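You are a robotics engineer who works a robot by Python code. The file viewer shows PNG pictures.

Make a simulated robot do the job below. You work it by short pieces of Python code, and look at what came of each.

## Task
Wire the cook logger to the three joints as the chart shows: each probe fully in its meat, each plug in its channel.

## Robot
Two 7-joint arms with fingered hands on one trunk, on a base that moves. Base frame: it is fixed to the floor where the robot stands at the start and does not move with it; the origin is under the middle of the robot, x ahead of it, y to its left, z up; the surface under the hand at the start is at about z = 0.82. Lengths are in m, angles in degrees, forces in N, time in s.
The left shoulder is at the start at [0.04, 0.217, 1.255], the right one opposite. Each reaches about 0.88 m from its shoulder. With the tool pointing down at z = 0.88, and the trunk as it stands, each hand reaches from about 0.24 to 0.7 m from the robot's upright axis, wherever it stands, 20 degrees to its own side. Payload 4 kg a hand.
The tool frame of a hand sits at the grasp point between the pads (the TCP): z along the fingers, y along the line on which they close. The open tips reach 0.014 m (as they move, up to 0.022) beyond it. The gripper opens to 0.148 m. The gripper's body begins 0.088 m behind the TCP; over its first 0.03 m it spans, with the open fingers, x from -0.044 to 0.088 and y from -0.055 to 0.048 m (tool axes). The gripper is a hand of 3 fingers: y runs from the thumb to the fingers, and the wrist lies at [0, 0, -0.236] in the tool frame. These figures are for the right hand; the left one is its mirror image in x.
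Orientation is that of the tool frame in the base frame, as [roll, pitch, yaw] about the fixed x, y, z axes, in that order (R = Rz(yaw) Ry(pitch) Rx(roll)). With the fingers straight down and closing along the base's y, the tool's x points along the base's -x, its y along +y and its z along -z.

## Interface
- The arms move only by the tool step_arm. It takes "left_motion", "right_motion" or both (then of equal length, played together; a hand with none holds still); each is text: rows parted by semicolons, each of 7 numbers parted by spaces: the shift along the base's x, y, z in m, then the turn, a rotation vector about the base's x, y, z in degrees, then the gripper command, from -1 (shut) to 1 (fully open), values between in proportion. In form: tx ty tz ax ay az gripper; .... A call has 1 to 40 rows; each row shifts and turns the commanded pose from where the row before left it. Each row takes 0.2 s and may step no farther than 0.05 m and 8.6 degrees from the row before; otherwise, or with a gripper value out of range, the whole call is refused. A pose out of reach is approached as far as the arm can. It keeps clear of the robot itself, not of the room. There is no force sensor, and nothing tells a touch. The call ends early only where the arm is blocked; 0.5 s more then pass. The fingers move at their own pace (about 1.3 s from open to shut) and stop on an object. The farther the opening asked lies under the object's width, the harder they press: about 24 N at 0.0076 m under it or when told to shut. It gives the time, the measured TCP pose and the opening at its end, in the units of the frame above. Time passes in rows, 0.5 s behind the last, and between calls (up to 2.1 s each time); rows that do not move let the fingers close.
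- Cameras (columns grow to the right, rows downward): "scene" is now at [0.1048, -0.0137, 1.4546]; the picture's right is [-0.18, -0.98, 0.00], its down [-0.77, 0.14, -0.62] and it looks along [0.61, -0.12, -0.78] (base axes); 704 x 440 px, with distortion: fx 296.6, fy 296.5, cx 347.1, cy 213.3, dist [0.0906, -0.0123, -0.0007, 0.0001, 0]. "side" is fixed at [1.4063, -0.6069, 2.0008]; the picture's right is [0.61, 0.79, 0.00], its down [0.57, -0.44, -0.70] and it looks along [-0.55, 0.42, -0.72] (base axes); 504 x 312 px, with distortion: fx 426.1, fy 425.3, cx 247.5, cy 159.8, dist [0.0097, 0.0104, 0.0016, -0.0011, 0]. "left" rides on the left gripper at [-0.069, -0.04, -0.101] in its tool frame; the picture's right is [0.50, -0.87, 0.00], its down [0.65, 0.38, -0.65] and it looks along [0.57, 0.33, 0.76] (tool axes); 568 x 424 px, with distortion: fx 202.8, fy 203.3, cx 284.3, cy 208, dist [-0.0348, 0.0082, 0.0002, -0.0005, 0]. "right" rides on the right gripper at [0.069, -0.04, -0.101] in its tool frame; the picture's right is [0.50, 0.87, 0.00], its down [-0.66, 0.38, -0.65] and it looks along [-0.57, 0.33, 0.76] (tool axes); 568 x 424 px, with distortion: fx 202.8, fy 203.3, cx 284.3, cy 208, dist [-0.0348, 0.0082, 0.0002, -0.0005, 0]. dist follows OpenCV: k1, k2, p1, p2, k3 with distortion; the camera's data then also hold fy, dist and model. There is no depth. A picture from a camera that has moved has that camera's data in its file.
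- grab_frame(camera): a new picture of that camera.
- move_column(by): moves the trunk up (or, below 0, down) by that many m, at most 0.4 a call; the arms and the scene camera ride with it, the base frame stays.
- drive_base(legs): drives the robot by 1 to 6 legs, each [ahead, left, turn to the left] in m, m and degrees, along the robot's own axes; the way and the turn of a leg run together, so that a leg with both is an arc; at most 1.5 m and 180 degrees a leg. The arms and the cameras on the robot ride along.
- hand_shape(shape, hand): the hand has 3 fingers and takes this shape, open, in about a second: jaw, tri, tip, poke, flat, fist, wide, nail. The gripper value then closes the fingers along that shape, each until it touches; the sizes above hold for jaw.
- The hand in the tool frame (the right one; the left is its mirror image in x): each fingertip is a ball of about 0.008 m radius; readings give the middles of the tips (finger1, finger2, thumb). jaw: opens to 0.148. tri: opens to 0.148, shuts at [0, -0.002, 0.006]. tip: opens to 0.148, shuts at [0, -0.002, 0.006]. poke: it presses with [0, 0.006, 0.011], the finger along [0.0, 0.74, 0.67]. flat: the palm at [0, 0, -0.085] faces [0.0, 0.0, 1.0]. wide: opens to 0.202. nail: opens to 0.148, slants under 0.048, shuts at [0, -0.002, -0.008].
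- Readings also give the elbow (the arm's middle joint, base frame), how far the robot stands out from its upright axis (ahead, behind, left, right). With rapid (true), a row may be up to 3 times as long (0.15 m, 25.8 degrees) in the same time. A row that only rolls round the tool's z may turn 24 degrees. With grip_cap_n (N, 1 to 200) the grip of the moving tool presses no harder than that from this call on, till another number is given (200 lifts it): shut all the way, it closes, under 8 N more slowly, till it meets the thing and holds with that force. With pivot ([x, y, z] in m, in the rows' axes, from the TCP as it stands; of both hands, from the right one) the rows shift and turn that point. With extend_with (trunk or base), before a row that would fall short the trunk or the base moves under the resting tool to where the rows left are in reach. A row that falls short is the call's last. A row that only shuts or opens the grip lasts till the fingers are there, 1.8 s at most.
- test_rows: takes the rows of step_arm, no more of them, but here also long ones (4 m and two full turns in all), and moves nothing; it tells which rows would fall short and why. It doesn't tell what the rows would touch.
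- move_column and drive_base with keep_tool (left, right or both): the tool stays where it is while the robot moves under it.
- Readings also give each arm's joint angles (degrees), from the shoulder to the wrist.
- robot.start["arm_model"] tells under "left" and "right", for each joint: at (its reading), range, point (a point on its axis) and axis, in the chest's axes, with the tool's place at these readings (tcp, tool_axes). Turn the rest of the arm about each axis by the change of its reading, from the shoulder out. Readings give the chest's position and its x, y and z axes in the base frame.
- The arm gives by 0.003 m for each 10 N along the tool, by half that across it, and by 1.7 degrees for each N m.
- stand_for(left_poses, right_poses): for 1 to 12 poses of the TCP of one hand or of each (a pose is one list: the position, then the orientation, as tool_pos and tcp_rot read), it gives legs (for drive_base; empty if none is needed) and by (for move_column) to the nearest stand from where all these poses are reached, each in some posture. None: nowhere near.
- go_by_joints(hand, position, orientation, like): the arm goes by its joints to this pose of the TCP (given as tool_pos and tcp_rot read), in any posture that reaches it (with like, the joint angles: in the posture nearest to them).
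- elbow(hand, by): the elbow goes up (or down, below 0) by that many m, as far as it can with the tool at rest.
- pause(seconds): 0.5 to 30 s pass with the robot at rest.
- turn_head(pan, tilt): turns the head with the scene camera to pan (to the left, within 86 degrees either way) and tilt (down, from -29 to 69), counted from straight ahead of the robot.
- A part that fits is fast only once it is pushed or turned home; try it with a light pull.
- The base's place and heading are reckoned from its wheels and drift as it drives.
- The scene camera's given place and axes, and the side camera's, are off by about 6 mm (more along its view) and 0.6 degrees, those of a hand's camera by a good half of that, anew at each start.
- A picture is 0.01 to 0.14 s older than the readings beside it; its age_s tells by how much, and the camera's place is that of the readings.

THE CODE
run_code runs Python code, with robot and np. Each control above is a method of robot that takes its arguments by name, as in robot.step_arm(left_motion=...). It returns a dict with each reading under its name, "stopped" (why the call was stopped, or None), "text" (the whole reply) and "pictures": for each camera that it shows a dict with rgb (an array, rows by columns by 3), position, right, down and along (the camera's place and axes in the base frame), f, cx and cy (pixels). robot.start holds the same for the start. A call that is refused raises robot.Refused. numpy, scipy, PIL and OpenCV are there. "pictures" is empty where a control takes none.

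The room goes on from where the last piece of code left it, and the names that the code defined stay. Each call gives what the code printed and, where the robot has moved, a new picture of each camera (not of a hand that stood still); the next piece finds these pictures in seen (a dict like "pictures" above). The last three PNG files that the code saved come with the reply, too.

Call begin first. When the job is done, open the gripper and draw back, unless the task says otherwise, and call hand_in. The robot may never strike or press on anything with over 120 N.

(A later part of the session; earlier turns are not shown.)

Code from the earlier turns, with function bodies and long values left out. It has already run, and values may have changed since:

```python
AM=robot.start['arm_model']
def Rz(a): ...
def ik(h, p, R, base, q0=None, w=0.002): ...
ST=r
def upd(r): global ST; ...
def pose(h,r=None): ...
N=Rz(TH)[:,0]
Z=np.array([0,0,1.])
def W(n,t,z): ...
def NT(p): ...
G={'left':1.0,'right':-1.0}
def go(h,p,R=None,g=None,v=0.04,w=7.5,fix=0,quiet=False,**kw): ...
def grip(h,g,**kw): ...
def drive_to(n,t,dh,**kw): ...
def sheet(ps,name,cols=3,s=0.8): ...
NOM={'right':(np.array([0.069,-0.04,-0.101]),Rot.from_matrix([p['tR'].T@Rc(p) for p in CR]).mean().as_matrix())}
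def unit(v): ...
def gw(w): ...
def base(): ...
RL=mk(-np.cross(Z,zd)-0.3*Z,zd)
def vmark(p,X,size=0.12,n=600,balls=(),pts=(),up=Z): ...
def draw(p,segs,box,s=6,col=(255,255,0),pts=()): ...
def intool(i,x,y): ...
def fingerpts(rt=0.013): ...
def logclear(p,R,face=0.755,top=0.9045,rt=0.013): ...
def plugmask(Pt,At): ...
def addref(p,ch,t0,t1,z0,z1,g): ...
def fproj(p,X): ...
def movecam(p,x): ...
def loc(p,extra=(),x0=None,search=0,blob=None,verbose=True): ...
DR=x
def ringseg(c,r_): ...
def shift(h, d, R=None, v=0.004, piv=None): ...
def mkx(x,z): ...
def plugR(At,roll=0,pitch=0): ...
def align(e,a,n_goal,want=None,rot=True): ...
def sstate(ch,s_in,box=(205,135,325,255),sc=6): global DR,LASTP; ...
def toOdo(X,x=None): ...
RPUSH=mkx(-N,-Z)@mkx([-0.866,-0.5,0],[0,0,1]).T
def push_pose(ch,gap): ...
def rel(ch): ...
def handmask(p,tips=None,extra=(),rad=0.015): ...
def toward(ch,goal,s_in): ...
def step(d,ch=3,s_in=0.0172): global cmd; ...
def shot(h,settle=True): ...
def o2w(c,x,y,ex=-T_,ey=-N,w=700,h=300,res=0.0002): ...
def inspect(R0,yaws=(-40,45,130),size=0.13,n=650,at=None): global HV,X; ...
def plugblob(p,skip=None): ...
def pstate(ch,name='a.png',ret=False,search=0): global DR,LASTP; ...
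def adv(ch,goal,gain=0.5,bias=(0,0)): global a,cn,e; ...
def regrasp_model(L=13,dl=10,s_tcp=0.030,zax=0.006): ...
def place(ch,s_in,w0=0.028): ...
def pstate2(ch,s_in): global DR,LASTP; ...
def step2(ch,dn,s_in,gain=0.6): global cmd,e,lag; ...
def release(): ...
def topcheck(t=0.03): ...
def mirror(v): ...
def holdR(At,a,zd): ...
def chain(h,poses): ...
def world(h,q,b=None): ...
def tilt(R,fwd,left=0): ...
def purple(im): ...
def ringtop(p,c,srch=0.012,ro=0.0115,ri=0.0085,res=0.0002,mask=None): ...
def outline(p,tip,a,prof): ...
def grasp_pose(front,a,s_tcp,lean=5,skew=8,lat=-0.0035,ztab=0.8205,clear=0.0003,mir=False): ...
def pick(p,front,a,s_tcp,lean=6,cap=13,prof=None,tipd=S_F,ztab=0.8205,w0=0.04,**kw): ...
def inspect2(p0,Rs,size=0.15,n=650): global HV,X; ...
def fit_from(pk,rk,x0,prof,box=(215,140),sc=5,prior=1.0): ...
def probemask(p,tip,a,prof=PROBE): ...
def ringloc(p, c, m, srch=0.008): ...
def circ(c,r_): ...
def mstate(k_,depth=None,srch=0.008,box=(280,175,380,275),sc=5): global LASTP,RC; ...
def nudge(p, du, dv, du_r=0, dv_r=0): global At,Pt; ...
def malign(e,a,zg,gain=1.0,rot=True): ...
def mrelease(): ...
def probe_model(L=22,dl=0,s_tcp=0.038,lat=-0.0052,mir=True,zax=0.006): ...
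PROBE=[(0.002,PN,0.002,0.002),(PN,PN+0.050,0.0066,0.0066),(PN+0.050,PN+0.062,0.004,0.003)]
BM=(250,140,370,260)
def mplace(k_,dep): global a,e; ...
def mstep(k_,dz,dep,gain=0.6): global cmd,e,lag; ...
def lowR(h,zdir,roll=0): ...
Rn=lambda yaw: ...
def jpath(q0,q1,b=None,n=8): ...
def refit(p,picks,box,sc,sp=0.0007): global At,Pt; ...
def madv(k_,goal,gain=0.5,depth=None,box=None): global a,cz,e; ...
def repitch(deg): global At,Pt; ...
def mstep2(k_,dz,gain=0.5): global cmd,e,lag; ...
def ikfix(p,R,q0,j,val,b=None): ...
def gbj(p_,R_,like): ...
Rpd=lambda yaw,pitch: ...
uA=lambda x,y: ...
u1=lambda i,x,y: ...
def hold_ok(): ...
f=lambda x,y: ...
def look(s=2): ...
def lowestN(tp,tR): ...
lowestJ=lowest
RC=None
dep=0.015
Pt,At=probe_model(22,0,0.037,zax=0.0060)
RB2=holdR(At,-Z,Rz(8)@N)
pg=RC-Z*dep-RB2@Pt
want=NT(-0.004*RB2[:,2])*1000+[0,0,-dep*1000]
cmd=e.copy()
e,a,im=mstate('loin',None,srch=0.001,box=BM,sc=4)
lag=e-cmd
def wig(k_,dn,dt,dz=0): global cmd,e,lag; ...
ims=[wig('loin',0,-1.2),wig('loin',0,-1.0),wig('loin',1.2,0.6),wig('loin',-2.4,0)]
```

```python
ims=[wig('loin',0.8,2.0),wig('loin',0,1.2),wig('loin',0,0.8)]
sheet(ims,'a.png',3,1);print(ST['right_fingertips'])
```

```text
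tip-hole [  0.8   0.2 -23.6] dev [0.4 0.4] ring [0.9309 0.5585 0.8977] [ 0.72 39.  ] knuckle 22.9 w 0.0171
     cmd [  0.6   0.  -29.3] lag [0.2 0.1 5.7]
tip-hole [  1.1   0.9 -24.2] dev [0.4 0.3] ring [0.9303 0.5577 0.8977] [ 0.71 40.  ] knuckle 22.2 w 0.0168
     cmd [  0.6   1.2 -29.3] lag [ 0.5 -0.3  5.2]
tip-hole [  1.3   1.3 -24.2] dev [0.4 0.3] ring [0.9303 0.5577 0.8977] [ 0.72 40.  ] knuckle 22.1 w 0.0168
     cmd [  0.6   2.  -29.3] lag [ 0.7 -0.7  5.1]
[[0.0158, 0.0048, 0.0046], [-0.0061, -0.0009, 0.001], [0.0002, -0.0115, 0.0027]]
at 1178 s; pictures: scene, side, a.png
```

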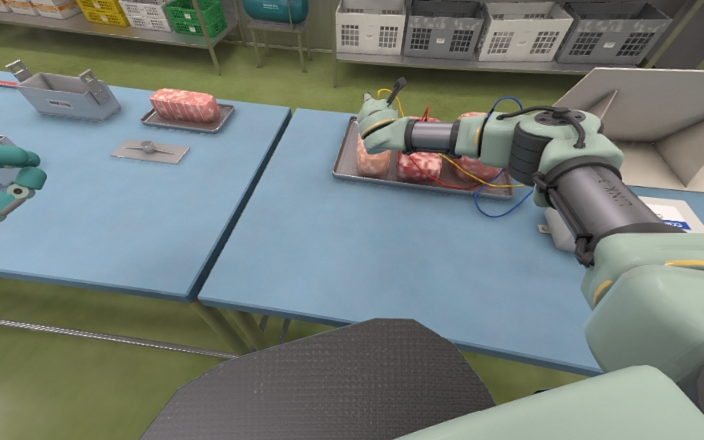

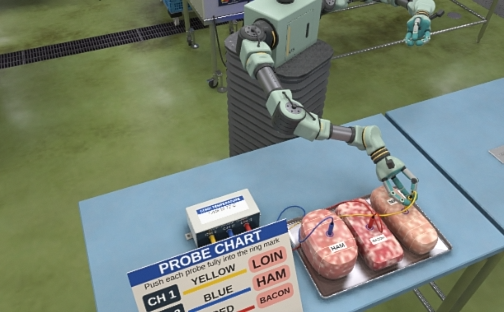

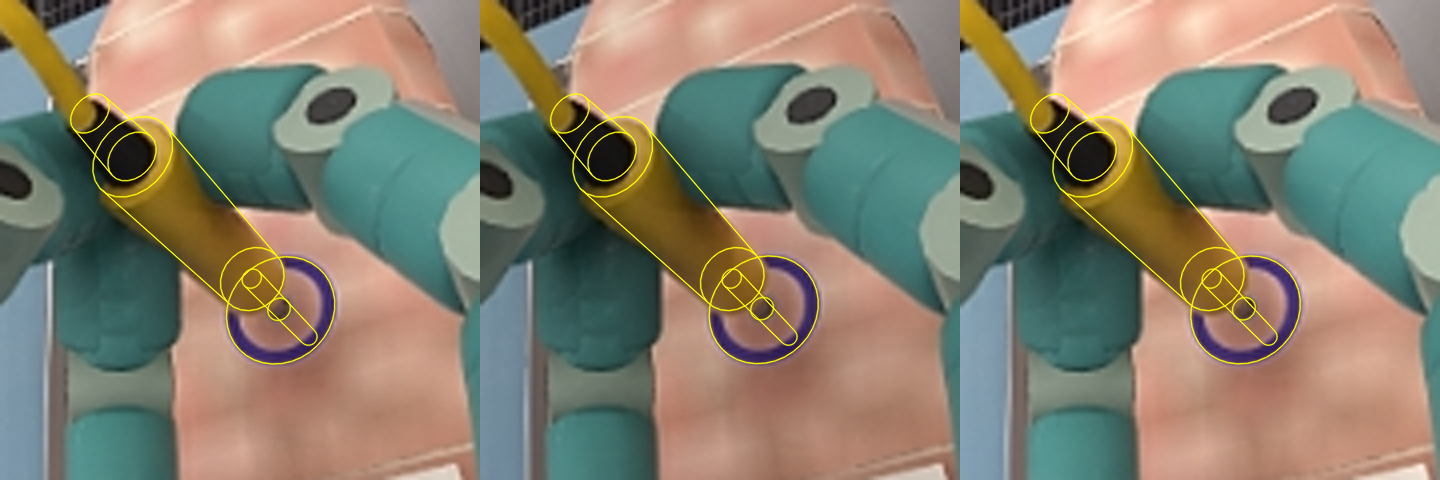

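```python
ims=[wig('loin',0.3,-0.7,-1.5)]
for k in range(8):
    if lag[2]>8.0 or ST['right_width']<0.009 or e[2]<-36:break
    ims.append(wig('loin',0.3*lag[0],0.3*lag[1],-1.5))
sheet(ims[-6:],'a.png',3,1);print(ST['right_fingertips'])
```

```text
tip-hole [  1.7   1.5 -25.4] dev [0.5 0.3] ring [0.9305 0.5586 0.8977] [ 0.72 40.  ] knuckle 20.9 w 0.0163
     cmd [  0.9   1.3 -30.8] lag [0.7 0.1 5.4]
tip-hole [  1.3   1.2 -25.5] dev [0.5 0.3] ring [0.9302 0.5579 0.8977] [ 0.72 39.  ] knuckle 20.8 w 0.0163
     cmd [  1.2   1.4 -32.3] lag [ 0.2 -0.2  6.8]
tip-hole [  1.3   1.2 -29.1] dev [0.3 0.3] ring [0.9311 0.5579 0.8977] [ 0.74 37.  ] knuckle 17.4 w 0.0166
     cmd [  1.2   1.3 -33.8] lag [ 0.1 -0.2  4.7]
tip-hole [  1.4   1.2 -30.2] dev [0.4 0.3] ring [0.9311 0.5579 0.8977] [ 0.73 35.  ] knuckle 16.3 w 0.0165
     cmd [  1.2   1.3 -35.3] lag [ 0.2 -0.1  5.1]
tip-hole [  1.4   1.1 -32.1] dev [0.4 0.2] ring [0.9303 0.5577 0.8977] [ 0.75 33.  ] knuckle 14.4 w 0.0164
     cmd [  1.3   1.3 -36.8] lag [ 0.1 -0.2  4.8]
tip-hole [  1.7   1.2 -33.8] dev [0.4 0.2] ring [0.9308 0.5581 0.8977] [ 0.74 32.  ] knuckle 12.7 w 0.016
     cmd [  1.3   1.2 -38.3] lag [0.4 0.  4.6]
tip-hole [  1.8   1.2 -35.5] dev [0.5 0.2] ring [0.9311 0.5579 0.8977] [ 0.76 28.  ] knuckle 10.8 w 0.0163
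     cmd [  1.4   1.2 -39.8] lag [0.3 0.  4.3]
tip-hole [  2.1   1.5 -38.9] dev [0.4 0.2] ring [0.9304 0.5571 0.8977] [ 0.75 25.  ] knuckle 7.5 w 0.0162
     cmd [  1.5   1.2 -41.3] lag [0.6 0.3 2.5]
[[0.0157, 0.0054, 0.0053], [-0.0061, -0.0009, 0.001], [0.0002, -0.0115, 0.0027]]
at 1187 s; pictures: scene, right, side, a.png
```

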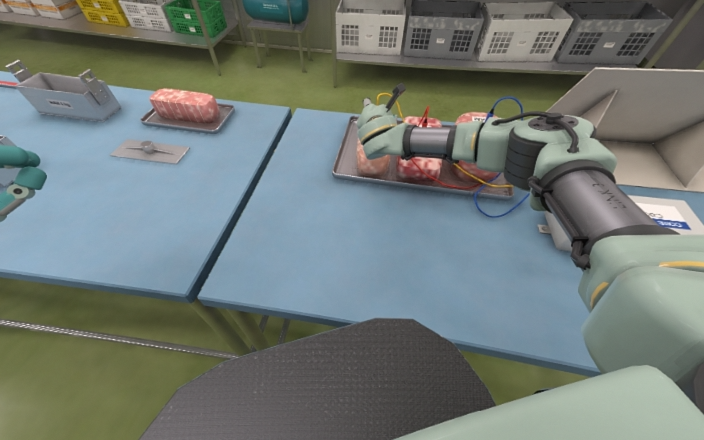

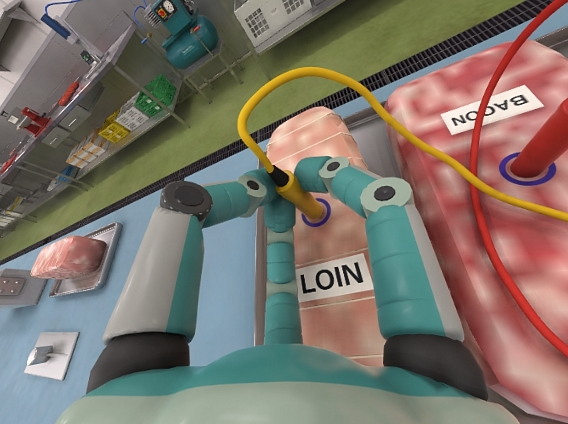

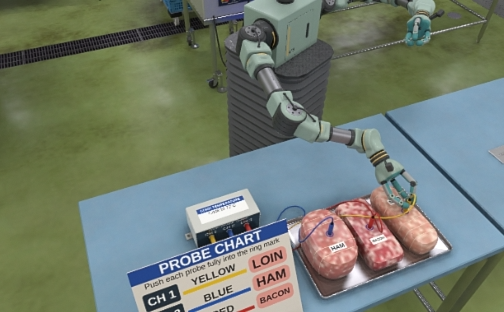

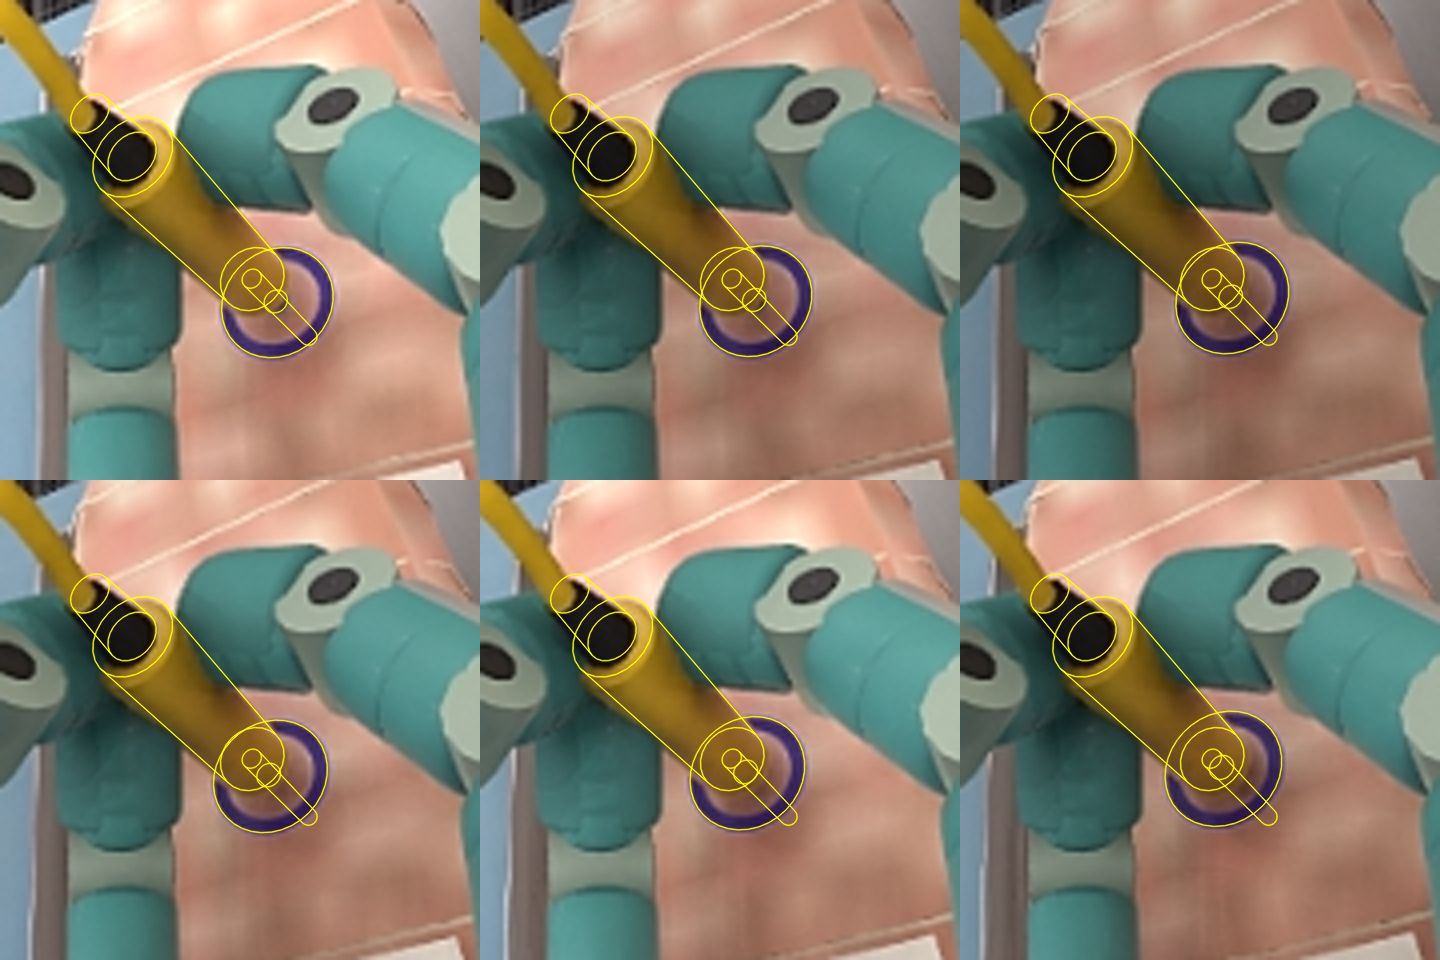

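```python
ims=[]
for k in range(8):
    ims.append(wig('loin',0,0,-1.5))
    if lag[2]>7.0 or ST['right_width']<0.009 or e[2]<-45:break
ims.append(wig('loin',0,0,lag[2]-0.5))
mrelease()
p0,R0=pose('right');go('right',p0-R0[:,2]*0.03+Z*0.003,R0,v=0.008)
p=shot('right');ims.append(draw(p,outline(p,RC-Z*0.04,-Z,PROBE)+[circ(RC,0.012)],(250,130,370,250),4))
sheet(ims[-3:],'a.png',3,1)
```

```text
tip-hole [  1.6   1.  -39.1] dev [0.5 0.2] ring [0.9304 0.5582 0.8977] [ 0.76 26.  ] knuckle 7.1 w 0.0163
     cmd [  1.5   1.2 -42.8] lag [ 0.1 -0.2  3.7]
tip-hole [  1.5   1.  -41.4] dev [0.4 0.2] ring [0.9305 0.5586 0.8977] [ 0.8 21. ] knuckle 5.0 w 0.0164
     cmd [  1.5   1.2 -44.3] lag [-0.  -0.2  2.9]
tip-hole [  1.8   1.2 -41.8] dev [0.4 0.3] ring [0.9311 0.5586 0.8977] [ 0.78 22.  ] knuckle 4.6 w 0.0168
     cmd [  1.5   1.2 -45.8] lag [ 0.3 -0.1  4. ]
tip-hole [  1.6   1.2 -41.9] dev [0.5 0.3] ring [0.9313 0.5584 0.8977] [ 0.81 20.  ] knuckle 4.4 w 0.0158
     cmd [  1.5   1.2 -47.3] lag [ 0.1 -0.   5.4]
tip-hole [  2.2   1.3 -42.6] dev [0.5 0.3] ring [0.9302 0.5579 0.8977] [ 0.79 22.  ] knuckle 3.7 w 0.0164
     cmd [  1.5   1.2 -48.8] lag [0.6 0.1 6.2]
tip-hole [  2.3   1.5 -42.9] dev [0.6 0.4] ring [0.9297 0.5574 0.8977] [ 0.76 23.  ] knuckle 3.3 w 0.0163
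     cmd [  1.5   1.2 -50.3] lag [0.8 0.3 7.4]
tip-hole [  1.8   0.9 -41.7] dev [0.3 0.1] ring [0.9304 0.5582 0.8977] [ 0.82 20.  ] knuckle 4.7 w 0.0163
     cmd [  1.5   1.2 -43.4] lag [ 0.2 -0.3  1.7]
right jaw w 0.0214 [[0.0186, 0.0072, 0.006], [-0.0091, -0.0002, 0.0013], [0.0005, -0.014, 0.0036]]
right at NT [0.884  0.5572 0.9589] err mm [ 0.6  1.9 -0.2] deg [0. 0. 0.] w 0.0405 q [77.2, 35.6, -95.2, 88.5, 31.3, -80.7, -91.1]
at 1200 s; pictures: scene, right, side, a.png
```

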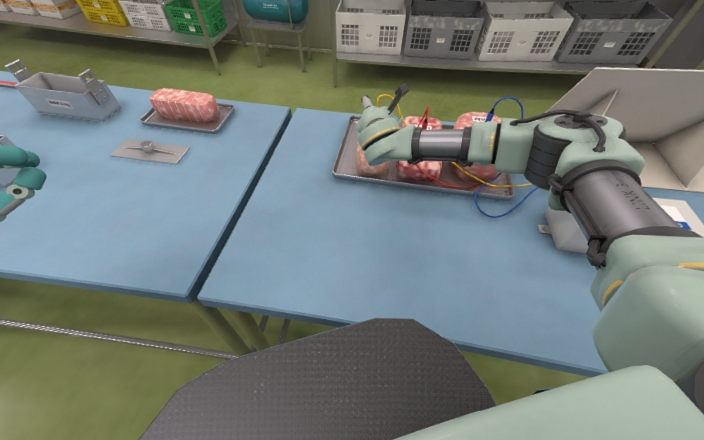

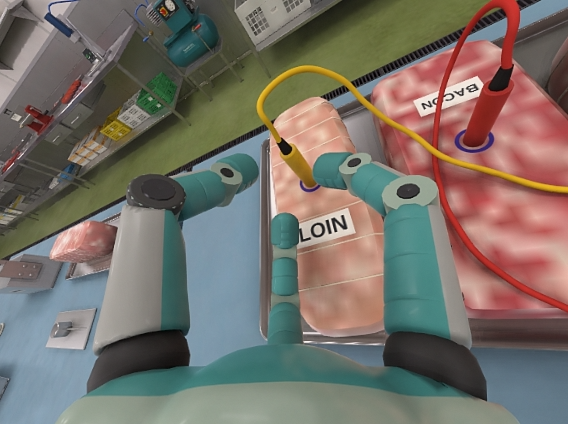

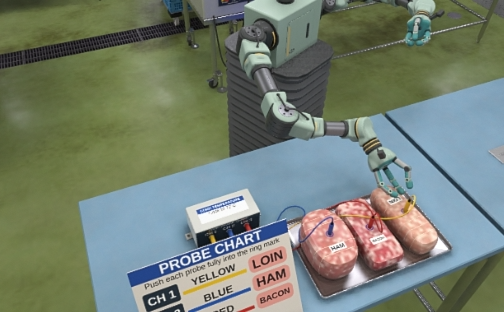

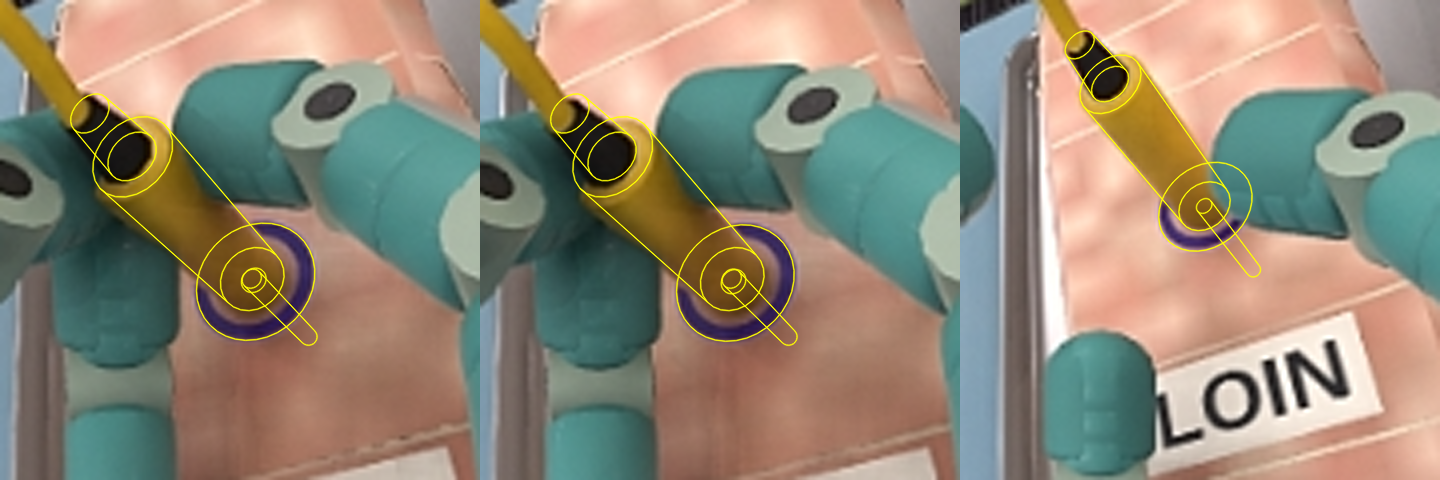

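```python
p0,R0=pose('right')
print(NT(p0), R0)
```

```text
[0.8838 0.5573 0.9591] [[ 0.0836 -0.3799  0.9213]
 [-0.8839 -0.4552 -0.1075]
 [ 0.4602 -0.8053 -0.3738]]
at 1200 s; pictures: none, as the robot has not moved
```

```python
go('right',p0-R0[:,2]*0.07+Z*0.03,R0,v=0.012)
q=shot('right'); 
from PIL import Image
Image.fromarray(q['rgb']).resize((1136,848)).save('r1.png')
print(ST['text'])
```

```text
right at NT [0.8213 0.5493 1.0145] err mm [-1.8 -0.9  0.8] deg [0. 0. 0.] w 0.0405 q [79.3, 40.1, -90.6, 107.6, 42.2, -100.4, -86.2]
clock: 1202.6
left_tool_pos: [0.6224, 0.7921, 1.1509]
left_tcp_rot: [-94.1, 16.6, -150.9]
left_width: 0.0069
left_shape: jaw
left_fingertips: [[-0.0092, 0.0058, 0.006], [0.0109, 0.0052, 0.006], [0.0001, -0.0106, 0.0066]]
left_joint angles: [38.7, 80.5, -35.0, 108.9, -31.6, 54.4, -109.0]
left_elbow: [0.2265, 1.0327, 1.1434]
right_tool_pos: [0.9327, 0.326, 1.0147]
right_tcp_rot: [-114.9, -27.4, -84.6]
right_width: 0.0405
right_shape: jaw
right_fingertips: [[0.0238, 0.0142, 0.0069], [-0.024, 0.0139, 0.0061], [-0.0001, -0.0271, 0.006]]
right_joint angles: [79.3, 40.1, -90.6, 107.6, 42.3, -100.4, -86.2]
right_elbow: [0.6254, 0.0875, 1.1325]
trunk travel left (down, up): [-0.359, 0.147]
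robot x, y, heading: [0.2175, 0.4474, 10.1]
stands out: [0.707, 0.276, 0.644, 0.491]
chest position: [0.2253, 0.4511, 1.1866]
chest axes: [[0.9843, 0.1765, -0.0039], [-0.1765, 0.9843, -0.001], [0.0036, 0.0017, 1.0]]
head pan, tilt: [-14.9, 50.0]
at 1203 s; pictures: scene, right, side, r1.png
```

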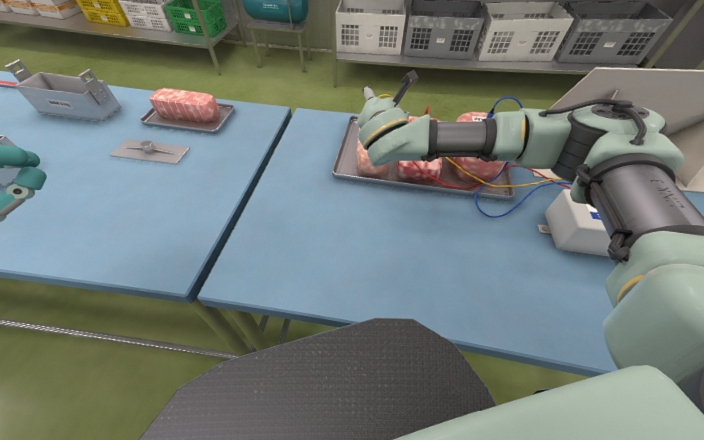

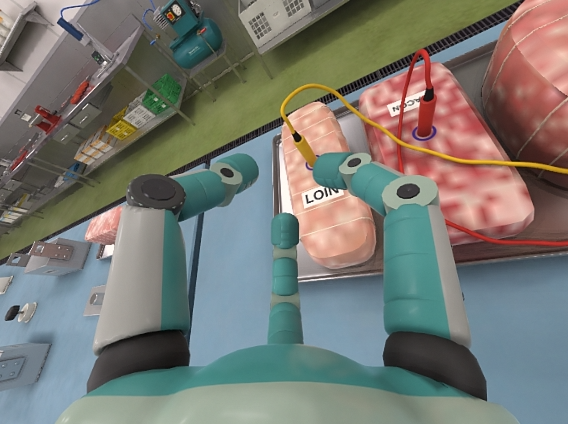

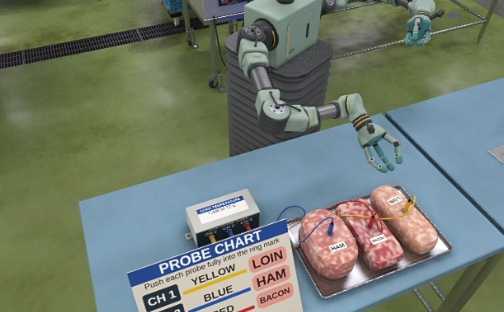

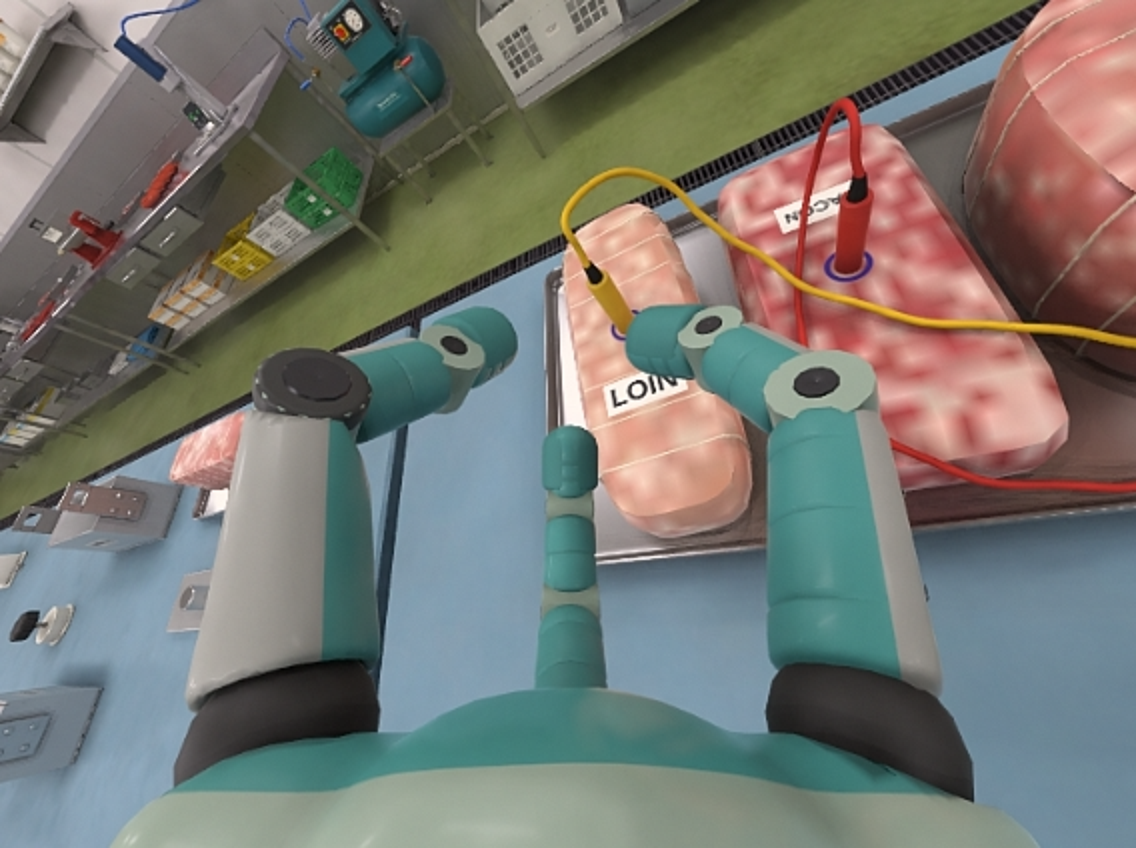

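```python
pr=W(0.72,0.35,1.08)
chain('right',[(W(0.78,0.53,1.07),R0),(pr,R0)])
go('right',W(0.78,0.53,1.07),R0,v=0.025)
go('right',pr,R0,v=0.03)
zd3=unit(W(0.97,-0.25,-0.10)); R=lowR('left',zd3,0); pc=W(0.735,0.475+0.132,0.905+0.015)-R@NOM['left'][0]
print(NT(pc))
chain('left',[(W(0.62,0.81,1.08),RL),(pc-0.1*zd3+Z*0.04,R),(pc-0.01*zd3,R)])
```

```text
[1, 3] every row is in reach
right at NT [0.7771 0.5283 1.0698] err mm [2.9 1.7 0.2] deg [ 0.  -0.  -0.1] w 0.0405 q [83.6, 43.6, -87.5, 120.2, 54.5, -114.1, -81.5]
right at NT [0.7205 0.3494 1.0788] err mm [-0.5  0.6  1.2] deg [ 0.  -0.  -0.1] w 0.0405 q [81.9, 76.5, -86.1, 143.1, 48.6, -100.5, -90.4]
[0.84   0.5798 0.9893]
[3, 9, 11] every row is in reach
at 1206 s; pictures: scene, right, side
```

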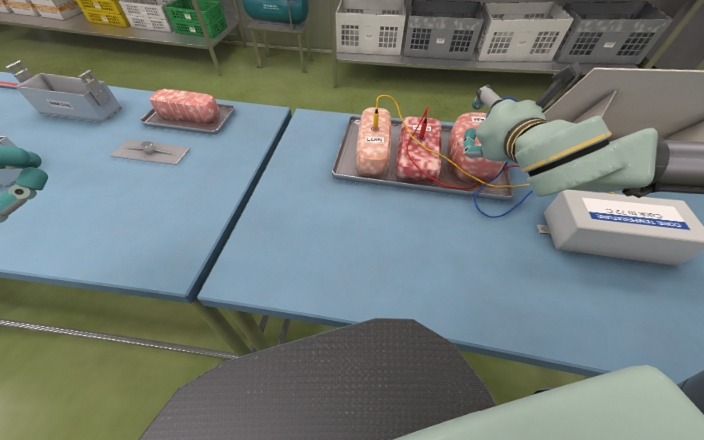

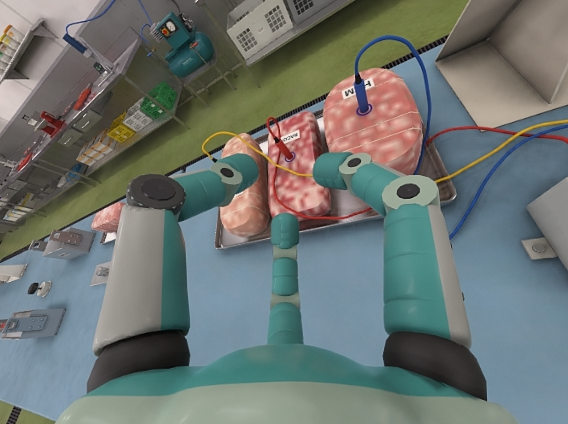

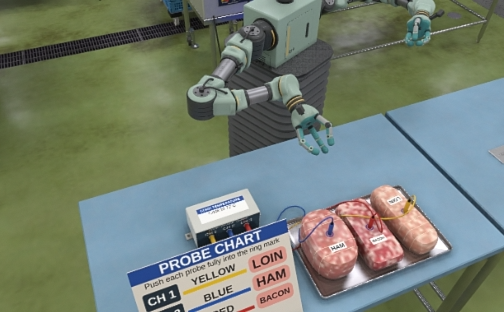

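```python
go('left',W(0.62,0.81,1.08),RL,v=0.03)
go('left',pc-0.1*zd3+Z*0.04,R,v=0.025)
print(NT(ST['left_elbow']), NT(ST['right_tool_pos']))
```

```text
left at NT [0.6197 0.8098 1.0809] err mm [ 0.3  0.2 -0.9] deg [-0.   0.   0.3] w 0.0069 q [57.9, 43.1, -54.6, 91.8, -58.8, 40.1, -89.5]
left at NT [0.7445 0.6051 1.0371] err mm [-0.9 -0.4  2.2] deg [-0.1 -0.3  0.3] w 0.0069 q [53.2, 6.6, -62.4, 94.9, 11.9, -48.7, 1.6]
[0.3168 0.8427 0.9808] [0.7212 0.3485 1.0799]
at 1213 s; pictures: scene, left, side
```

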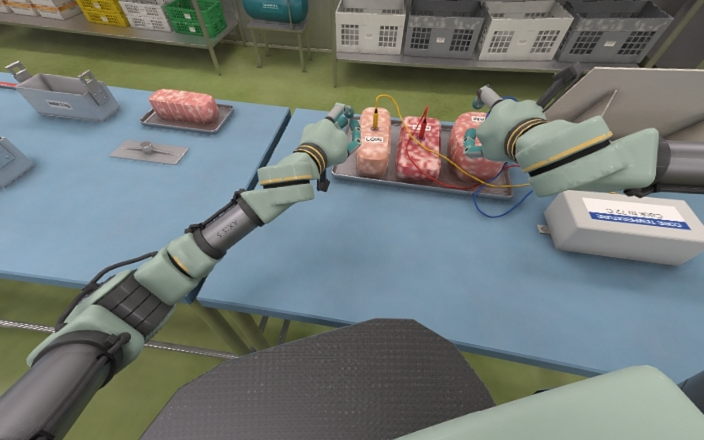

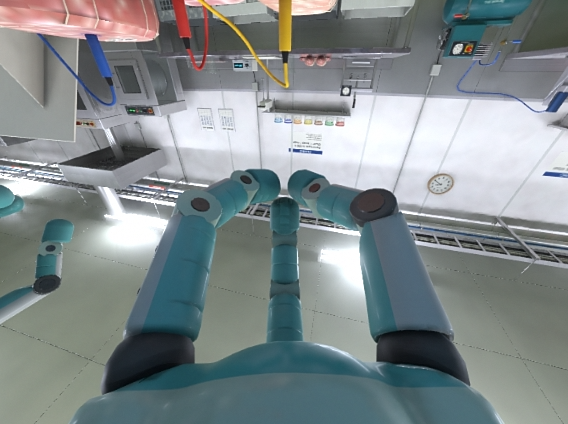

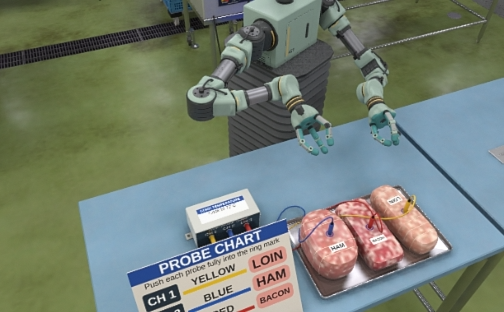

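```python
go('left',pc-0.02*zd3,R,v=0.015)
print(NT(ST['left_elbow']))
ql=shot('left'); print(NT(ql['position']))
im,V=vmark(ql,RC+Z*0.02,0.12,800,pts=[RC,RC+Z*0.05]); Image.fromarray(im).save('v1.png')
```

```text
left at NT [0.8193 0.5842 0.9931] err mm [ 1.3  0.6 -1.8] deg [-0.1  0.1  0.2] w 0.0069 q [55.0, -4.2, -62.2, 67.3, -0.2, -28.3, -0.8]
[0.3437 0.7838 0.9923]
[0.7139 0.6124 0.9218]
at 1217 s; pictures: scene, left, side, v1.png
```

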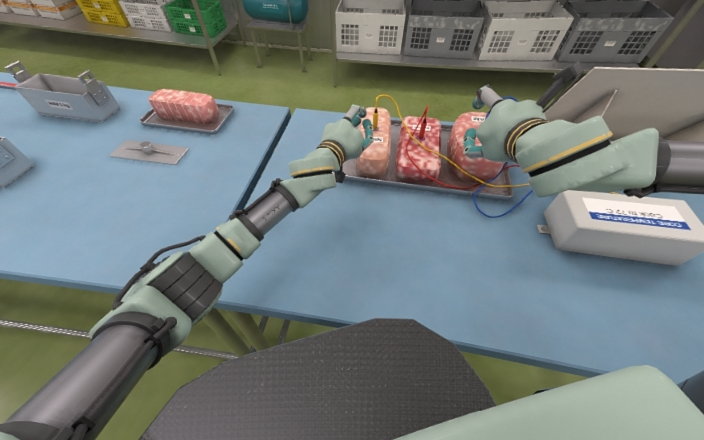

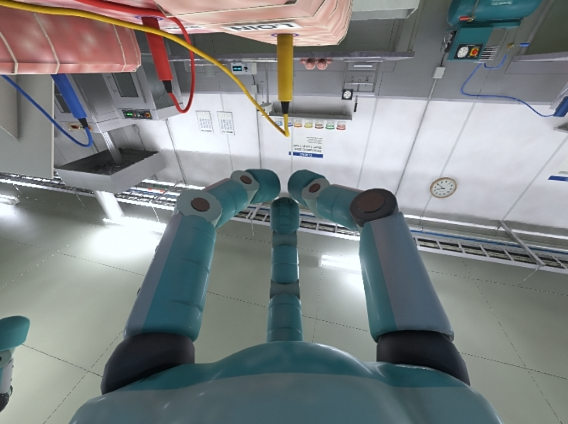

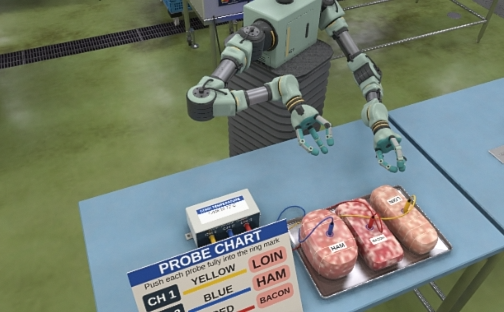

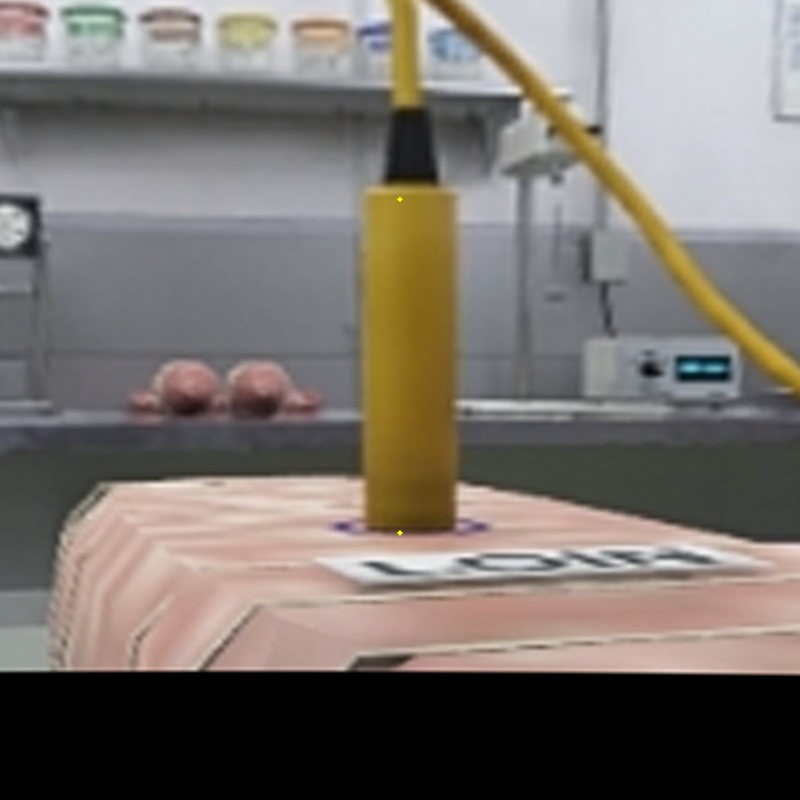

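```python
RB=W(0.9285,0.4268,0.8808)
im,V=vmark(ql,RB+Z*0.02,0.12,800,pts=[RB,RB+Z*0.05]); Image.fromarray(im).save('v1.png')
go('left',pc-0.1*zd3+Z*0.04,R,v=0.02)
go('left',W(0.62,0.81,1.08),RL,v=0.03)
go('left',W(0.40,0.92,1.15),RL,v=0.03)
print(RPUSH, DR)
```

```text
left at NT [0.7443 0.6068 1.0389] err mm [-0.7 -2.1  0.4] deg [ 0.2 -0.1 -0.4] w 0.0069 q [52.4, 6.3, -61.3, 95.1, 11.4, -48.8, 1.0]
left at NT [0.6216 0.8101 1.079 ] err mm [-1.6 -0.1  1. ] deg [-0.3 -0.1  0. ] w 0.0069 q [57.8, 42.8, -54.3, 91.8, -60.0, 40.1, -88.5]
left at NT [0.4003 0.9209 1.1521] err mm [-0.3 -0.9 -2.1] deg [-0.2 -0.   0. ] w 0.0069 q [32.5, 80.3, -28.3, 110.1, -33.1, 54.1, -107.3]
[[ 0.9636  0.2673  0.    ]
 [ 0.2673 -0.9636  0.    ]
 [ 0.      0.     -1.    ]] [ 1.2188  2.1995  0.4746 -0.0442 -0.4452  0.4345]
at 1226 s; pictures: scene, left, side, v1.png
```

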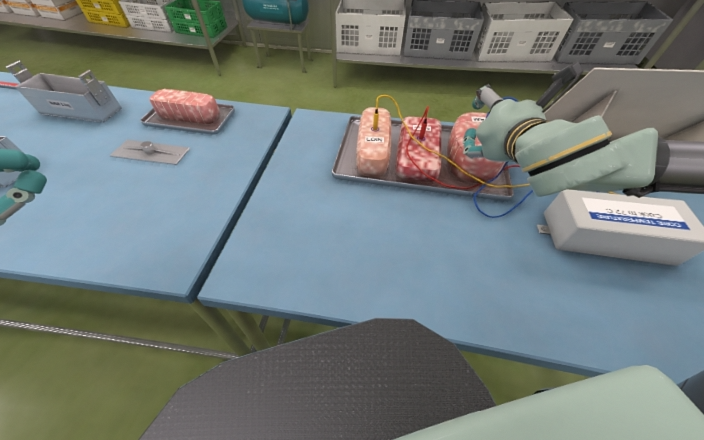

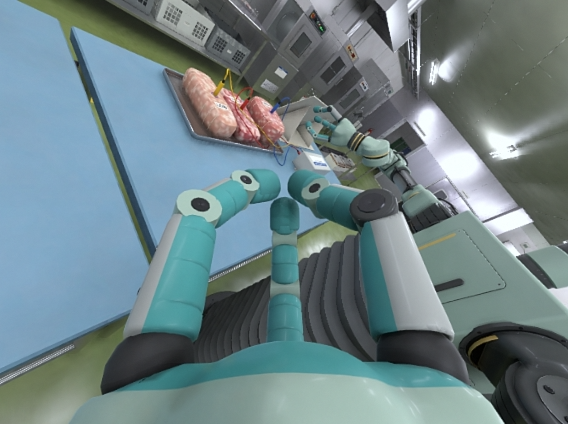

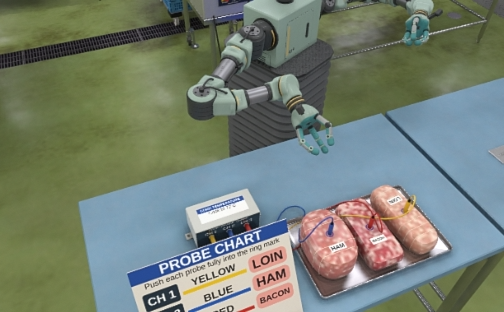

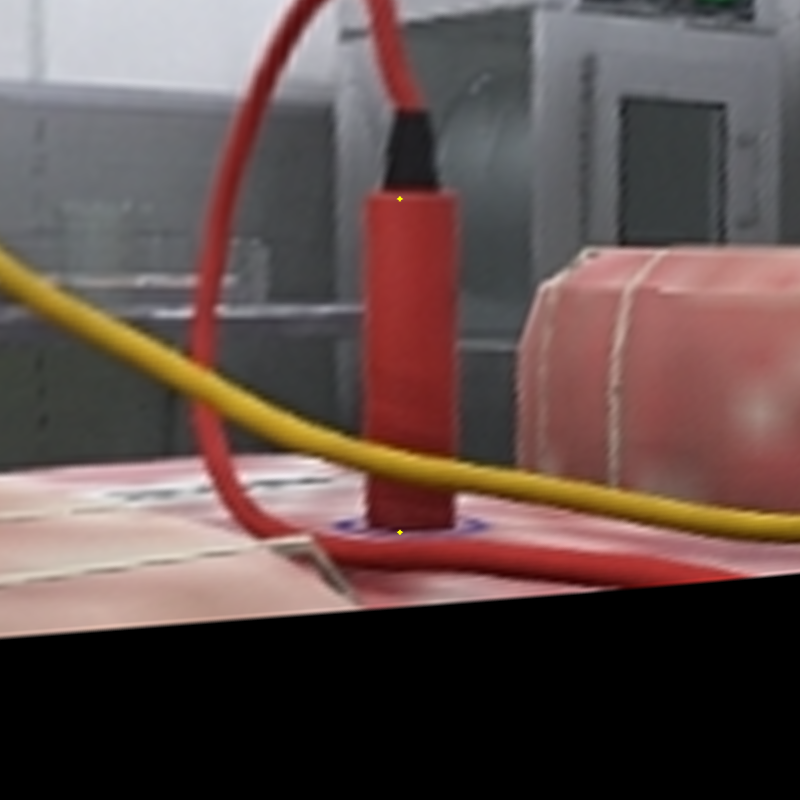

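```python
RT=Rz(35)@RPUSH
for pp in [W(0.66,0.42,1.18),W(0.62,0.45,1.15),W(0.62,0.35,1.15)]:
    chain('right',[(pp,R0)])
    for like in ([30,60,-30,100,0,-30,0],[60,60,-60,100,30,30,0],ST['right_joint angles']):
        q,e_=ik('right',pp,RT,base(),like);print(q.round(0),round(e_,4))
chain('right',[(W(0.66,0.42,1.15),R0),(W(0.64,0.40,1.10),RT)])
```

```text
[2] right hand would fall short: row 1, 2 (row 1: joint 4 at its end (1 is at the shoulder); short by 0.054 m and 0.0 degrees; the last pose is in reach with the trunk moved by -0.1 m; with extend_with the robot looks for a place from which the rows are in reach)
[ 135.   44. -120.   90.  160. -115.  127.] 0.0001
[ 142.   40. -133.   90.  161. -105.  117.] 0.0002
[  98.   47.  -62.  109.  161. -159. -169.] 0.073
[2] right hand would fall short: row 1, 2 (row 1: joint 4 at its end (1 is at the shoulder); short by 0.069 m and 0.0 degrees; the last pose is in reach with the trunk moved by -0.15 m; with extend_with the robot looks for a place from which the rows are in reach)
[ 134.   43. -118.  101.  155. -108.  134.] 0.0001
[ 148.   33. -144.  101.  160.  -87.  113.] 0.0001
[  96.   45.  -64.  113.  161. -153. -169.] 0.0514
[2] right hand would fall short: row 1, 2 (row 1: joint 4 at its end (1 is at the shoulder); short by 0.054 m and 0.0 degrees; the last pose is in reach with the trunk moved by -0.2 m; with extend_with the robot looks for a place from which the rows are in reach)
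[ 140.   57. -122.  106.  156. -116.  131.] 0.0001
[-18. 143.  15. 106. 161. -82.  96.] 0.0003
[  97.   59.  -65.  123.  161. -155. -169.] 0.0771
[2, 8] right hand would fall short: row 1, 2, 3, 4, 8 (row 1: joint 4 at its end (1 is at the shoulder); short by 0.046 m and 0.0 degrees; another posture of the arm reaches the last pose; with extend_with the robot looks for a place from which the rows are in reach)
at 1226 s; pictures: scene, side
```

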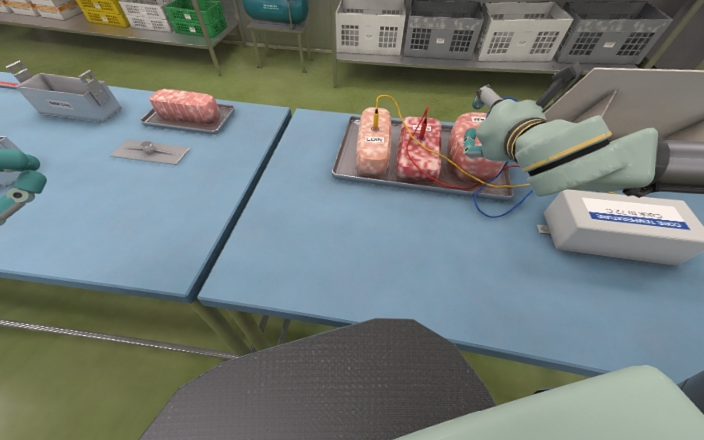

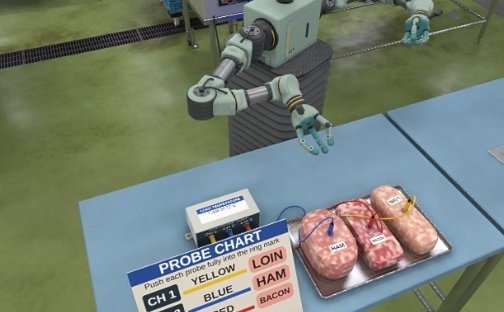

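```python
upd(robot.move_column(by=0.13)); print(base(), NT(pose('right')[0]))
x,y,hd,cz=base()
b2=W(0.10,0.19,0); B2=(b2[0],b2[1],hd,cz)
print(AM['right']['at'],AM['right']['range'])
for czz in (1.25,cz):
  for like in (AM['right']['at'],[60,30,-60,60,30,30,0],[60,30,-60,60,-30,-30,0]):
    q,e_=ik('right',W(0.765,0.0,0.945),RT,(b2[0],b2[1],hd,czz),like);print(czz,q.round(0),round(e_,4))
for pp in [W(0.62,0.35,1.10),W(0.60,0.30,1.08)]:
  for like in (AM['right']['at'],[60,30,-60,60,30,30,0],[60,30,-60,60,-30,-30,0],ST['right_joint angles']):
    q,e_=ik('right',pp,RT,base(),like);print(NT(pp),q.round(0),round(e_,4))
```

```text
(0.2254, 0.4491, 10.1, 1.319) [0.7206 0.3496 1.2101]
[102.4, 32.41, -74.09, 123.56, -114.4, 128.24, 139.22] [[-66.0, 170.0], [-23.0, 147.0], [-147.0, 147.0], [2.0, 144.0], [-164.0, 164.0], [-164.0, 164.0], [-172.0, 172.0]]
1.25 [  66.   45.  -48.   49. -161.  135.  169.] 0.0563
1.25 [  94.   57. -111.   77.  122.  -88.   94.] 0.0001
1.25 [  71.   -6.   72.   77.  -24. -125.   27.] 0.0001
1.319 [  62.   38.  -43.   36. -161.  123.  169.] 0.0579
1.319 [  82.   55. -104.   72.  115.  -82.   91.] 0.0001
1.319 [  62.   -4.   69.   72.  -16. -121.   30.] 0.0001
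[0.62 0.35 1.1 ] [  54.   58.  -34.   95. -161.  161.  169.] 0.1048
[0.62 0.35 1.1 ] [ 131.   57. -144.  118.  124.  -77.  119.] 0.0001
[0.62 0.35 1.1 ] [  72.  -20.   64.  114.  -11. -161.   32.] 0.0203
[0.62 0.35 1.1 ] [  62.   57.  -49.  125.  155. -161. -169.] 0.0479
[0.6  0.3  1.08] [  34.   63.  -14.  104. -161.  161.  169.] 0.094
[0.6  0.3  1.08] [ 106.   75. -110.  123.  122. -101.  128.] 0.0001
[0.6  0.3  1.08] [  71.  -20.   68.  123.  -24. -146.   10.] 0.0001
[0.6  0.3  1.08] [  53.   63.  -43.  131.  153. -161. -169.] 0.0574
at 1228 s; pictures: scene, right, left, side
```

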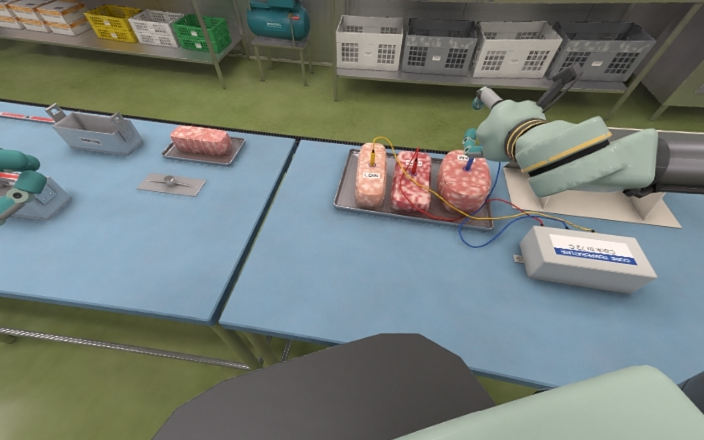

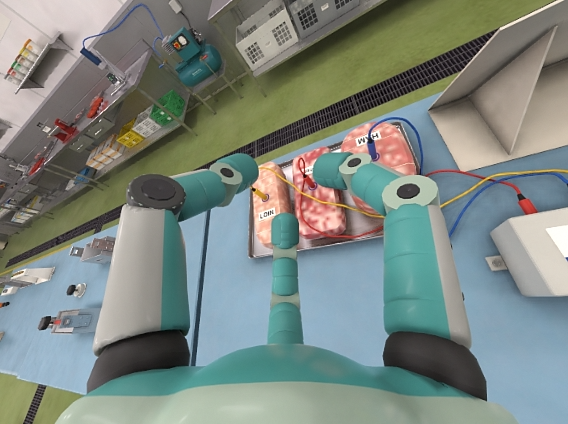

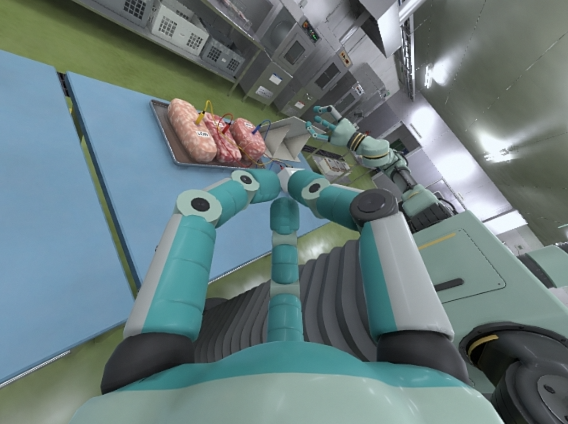

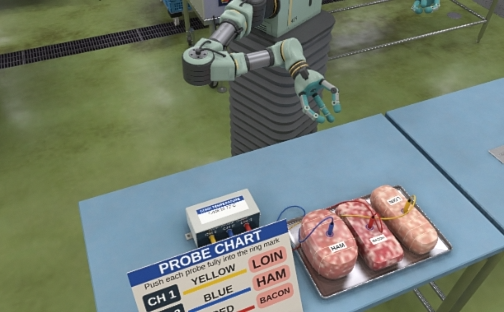

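```python
gbj(W(0.62,0.28,1.10),RT,[106,75,-110,123,122,-101,128])
drive_to(0.10,0.19,25)
print(NT(pose('right')[0]),NT(pose('left')[0]))
chain('right',[(W(0.74,0.0,1.05),RT),(W(0.765,0.0,0.945),RT)])
```

```text
want [ 109.   76. -109.  118.  127. -106.  124.] 0.0
1233.7 [102.3, 77.1, -101.7, 118.0, 126.8, -107.7, 124.5] [0.6201 0.2787 1.1008] [0.472  0.0378 1.3434]
base NT [0.1011 0.1901] dh 24.8
[ 0.6238 -0.0193  1.1001] [0.4027 0.6203 1.2832]
[2, 4] every row is in reach
at 1237 s; pictures: scene, right, left, side
```

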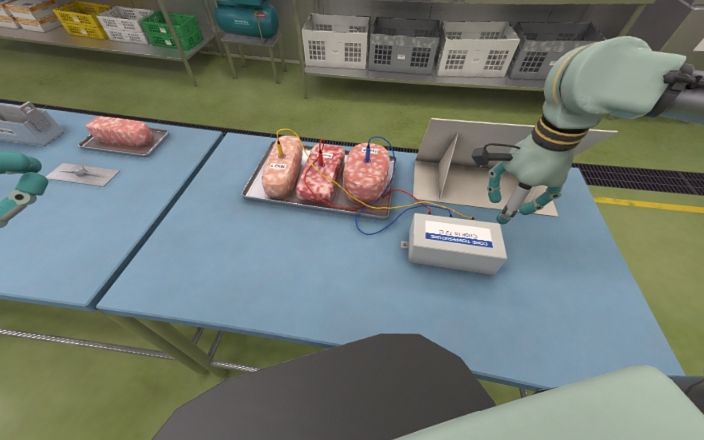

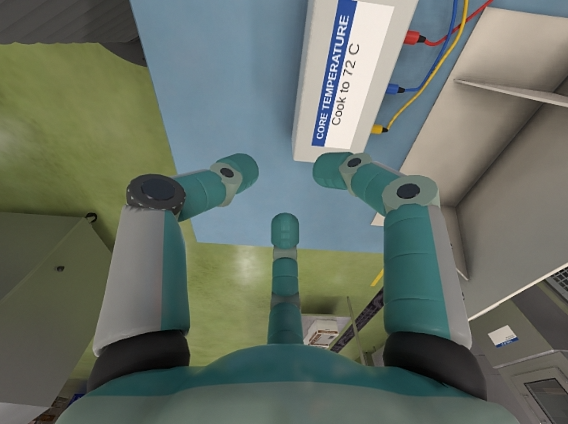

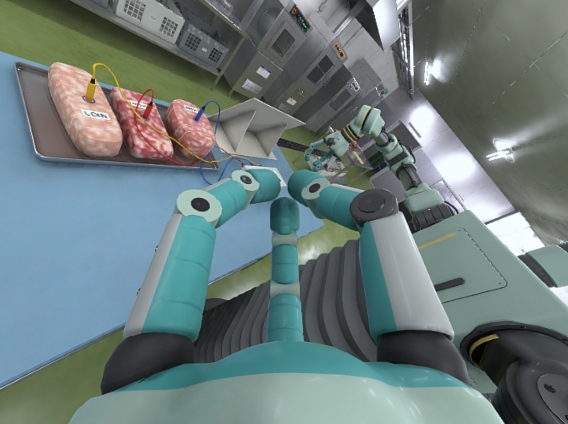

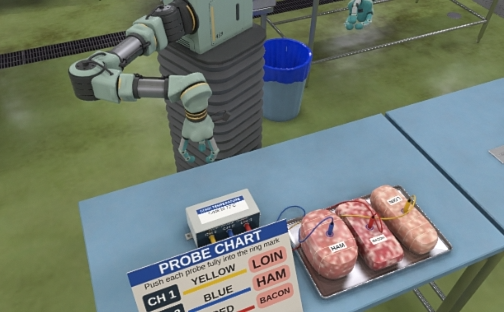

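```python
go('right',W(0.74,0.0,1.03),RT,g=gw(0.06),v=0.02)
o=topcheck(0.0); Image.fromarray(o).save('top.png')
```

```text
right at NT [ 0.7398 -0.0019  1.0284] err mm [0.2 1.9 1.6] deg [-0.1 -0.2  0.1] w 0.0604 q [89.3, 62.8, -99.6, 87.9, 119.1, -95.5, 103.7]
right at NT [0.7659 0.0019 0.9463] err mm [-0.9 -1.9 -1.3] deg [ 0.4 -0.   0.1] w 0.0604 q [78.6, 56.8, -98.3, 75.8, 112.2, -84.5, 94.2]
cam [0.7573 0.0815 1.046 ]
at 1241 s; pictures: scene, right, side, top.png
```

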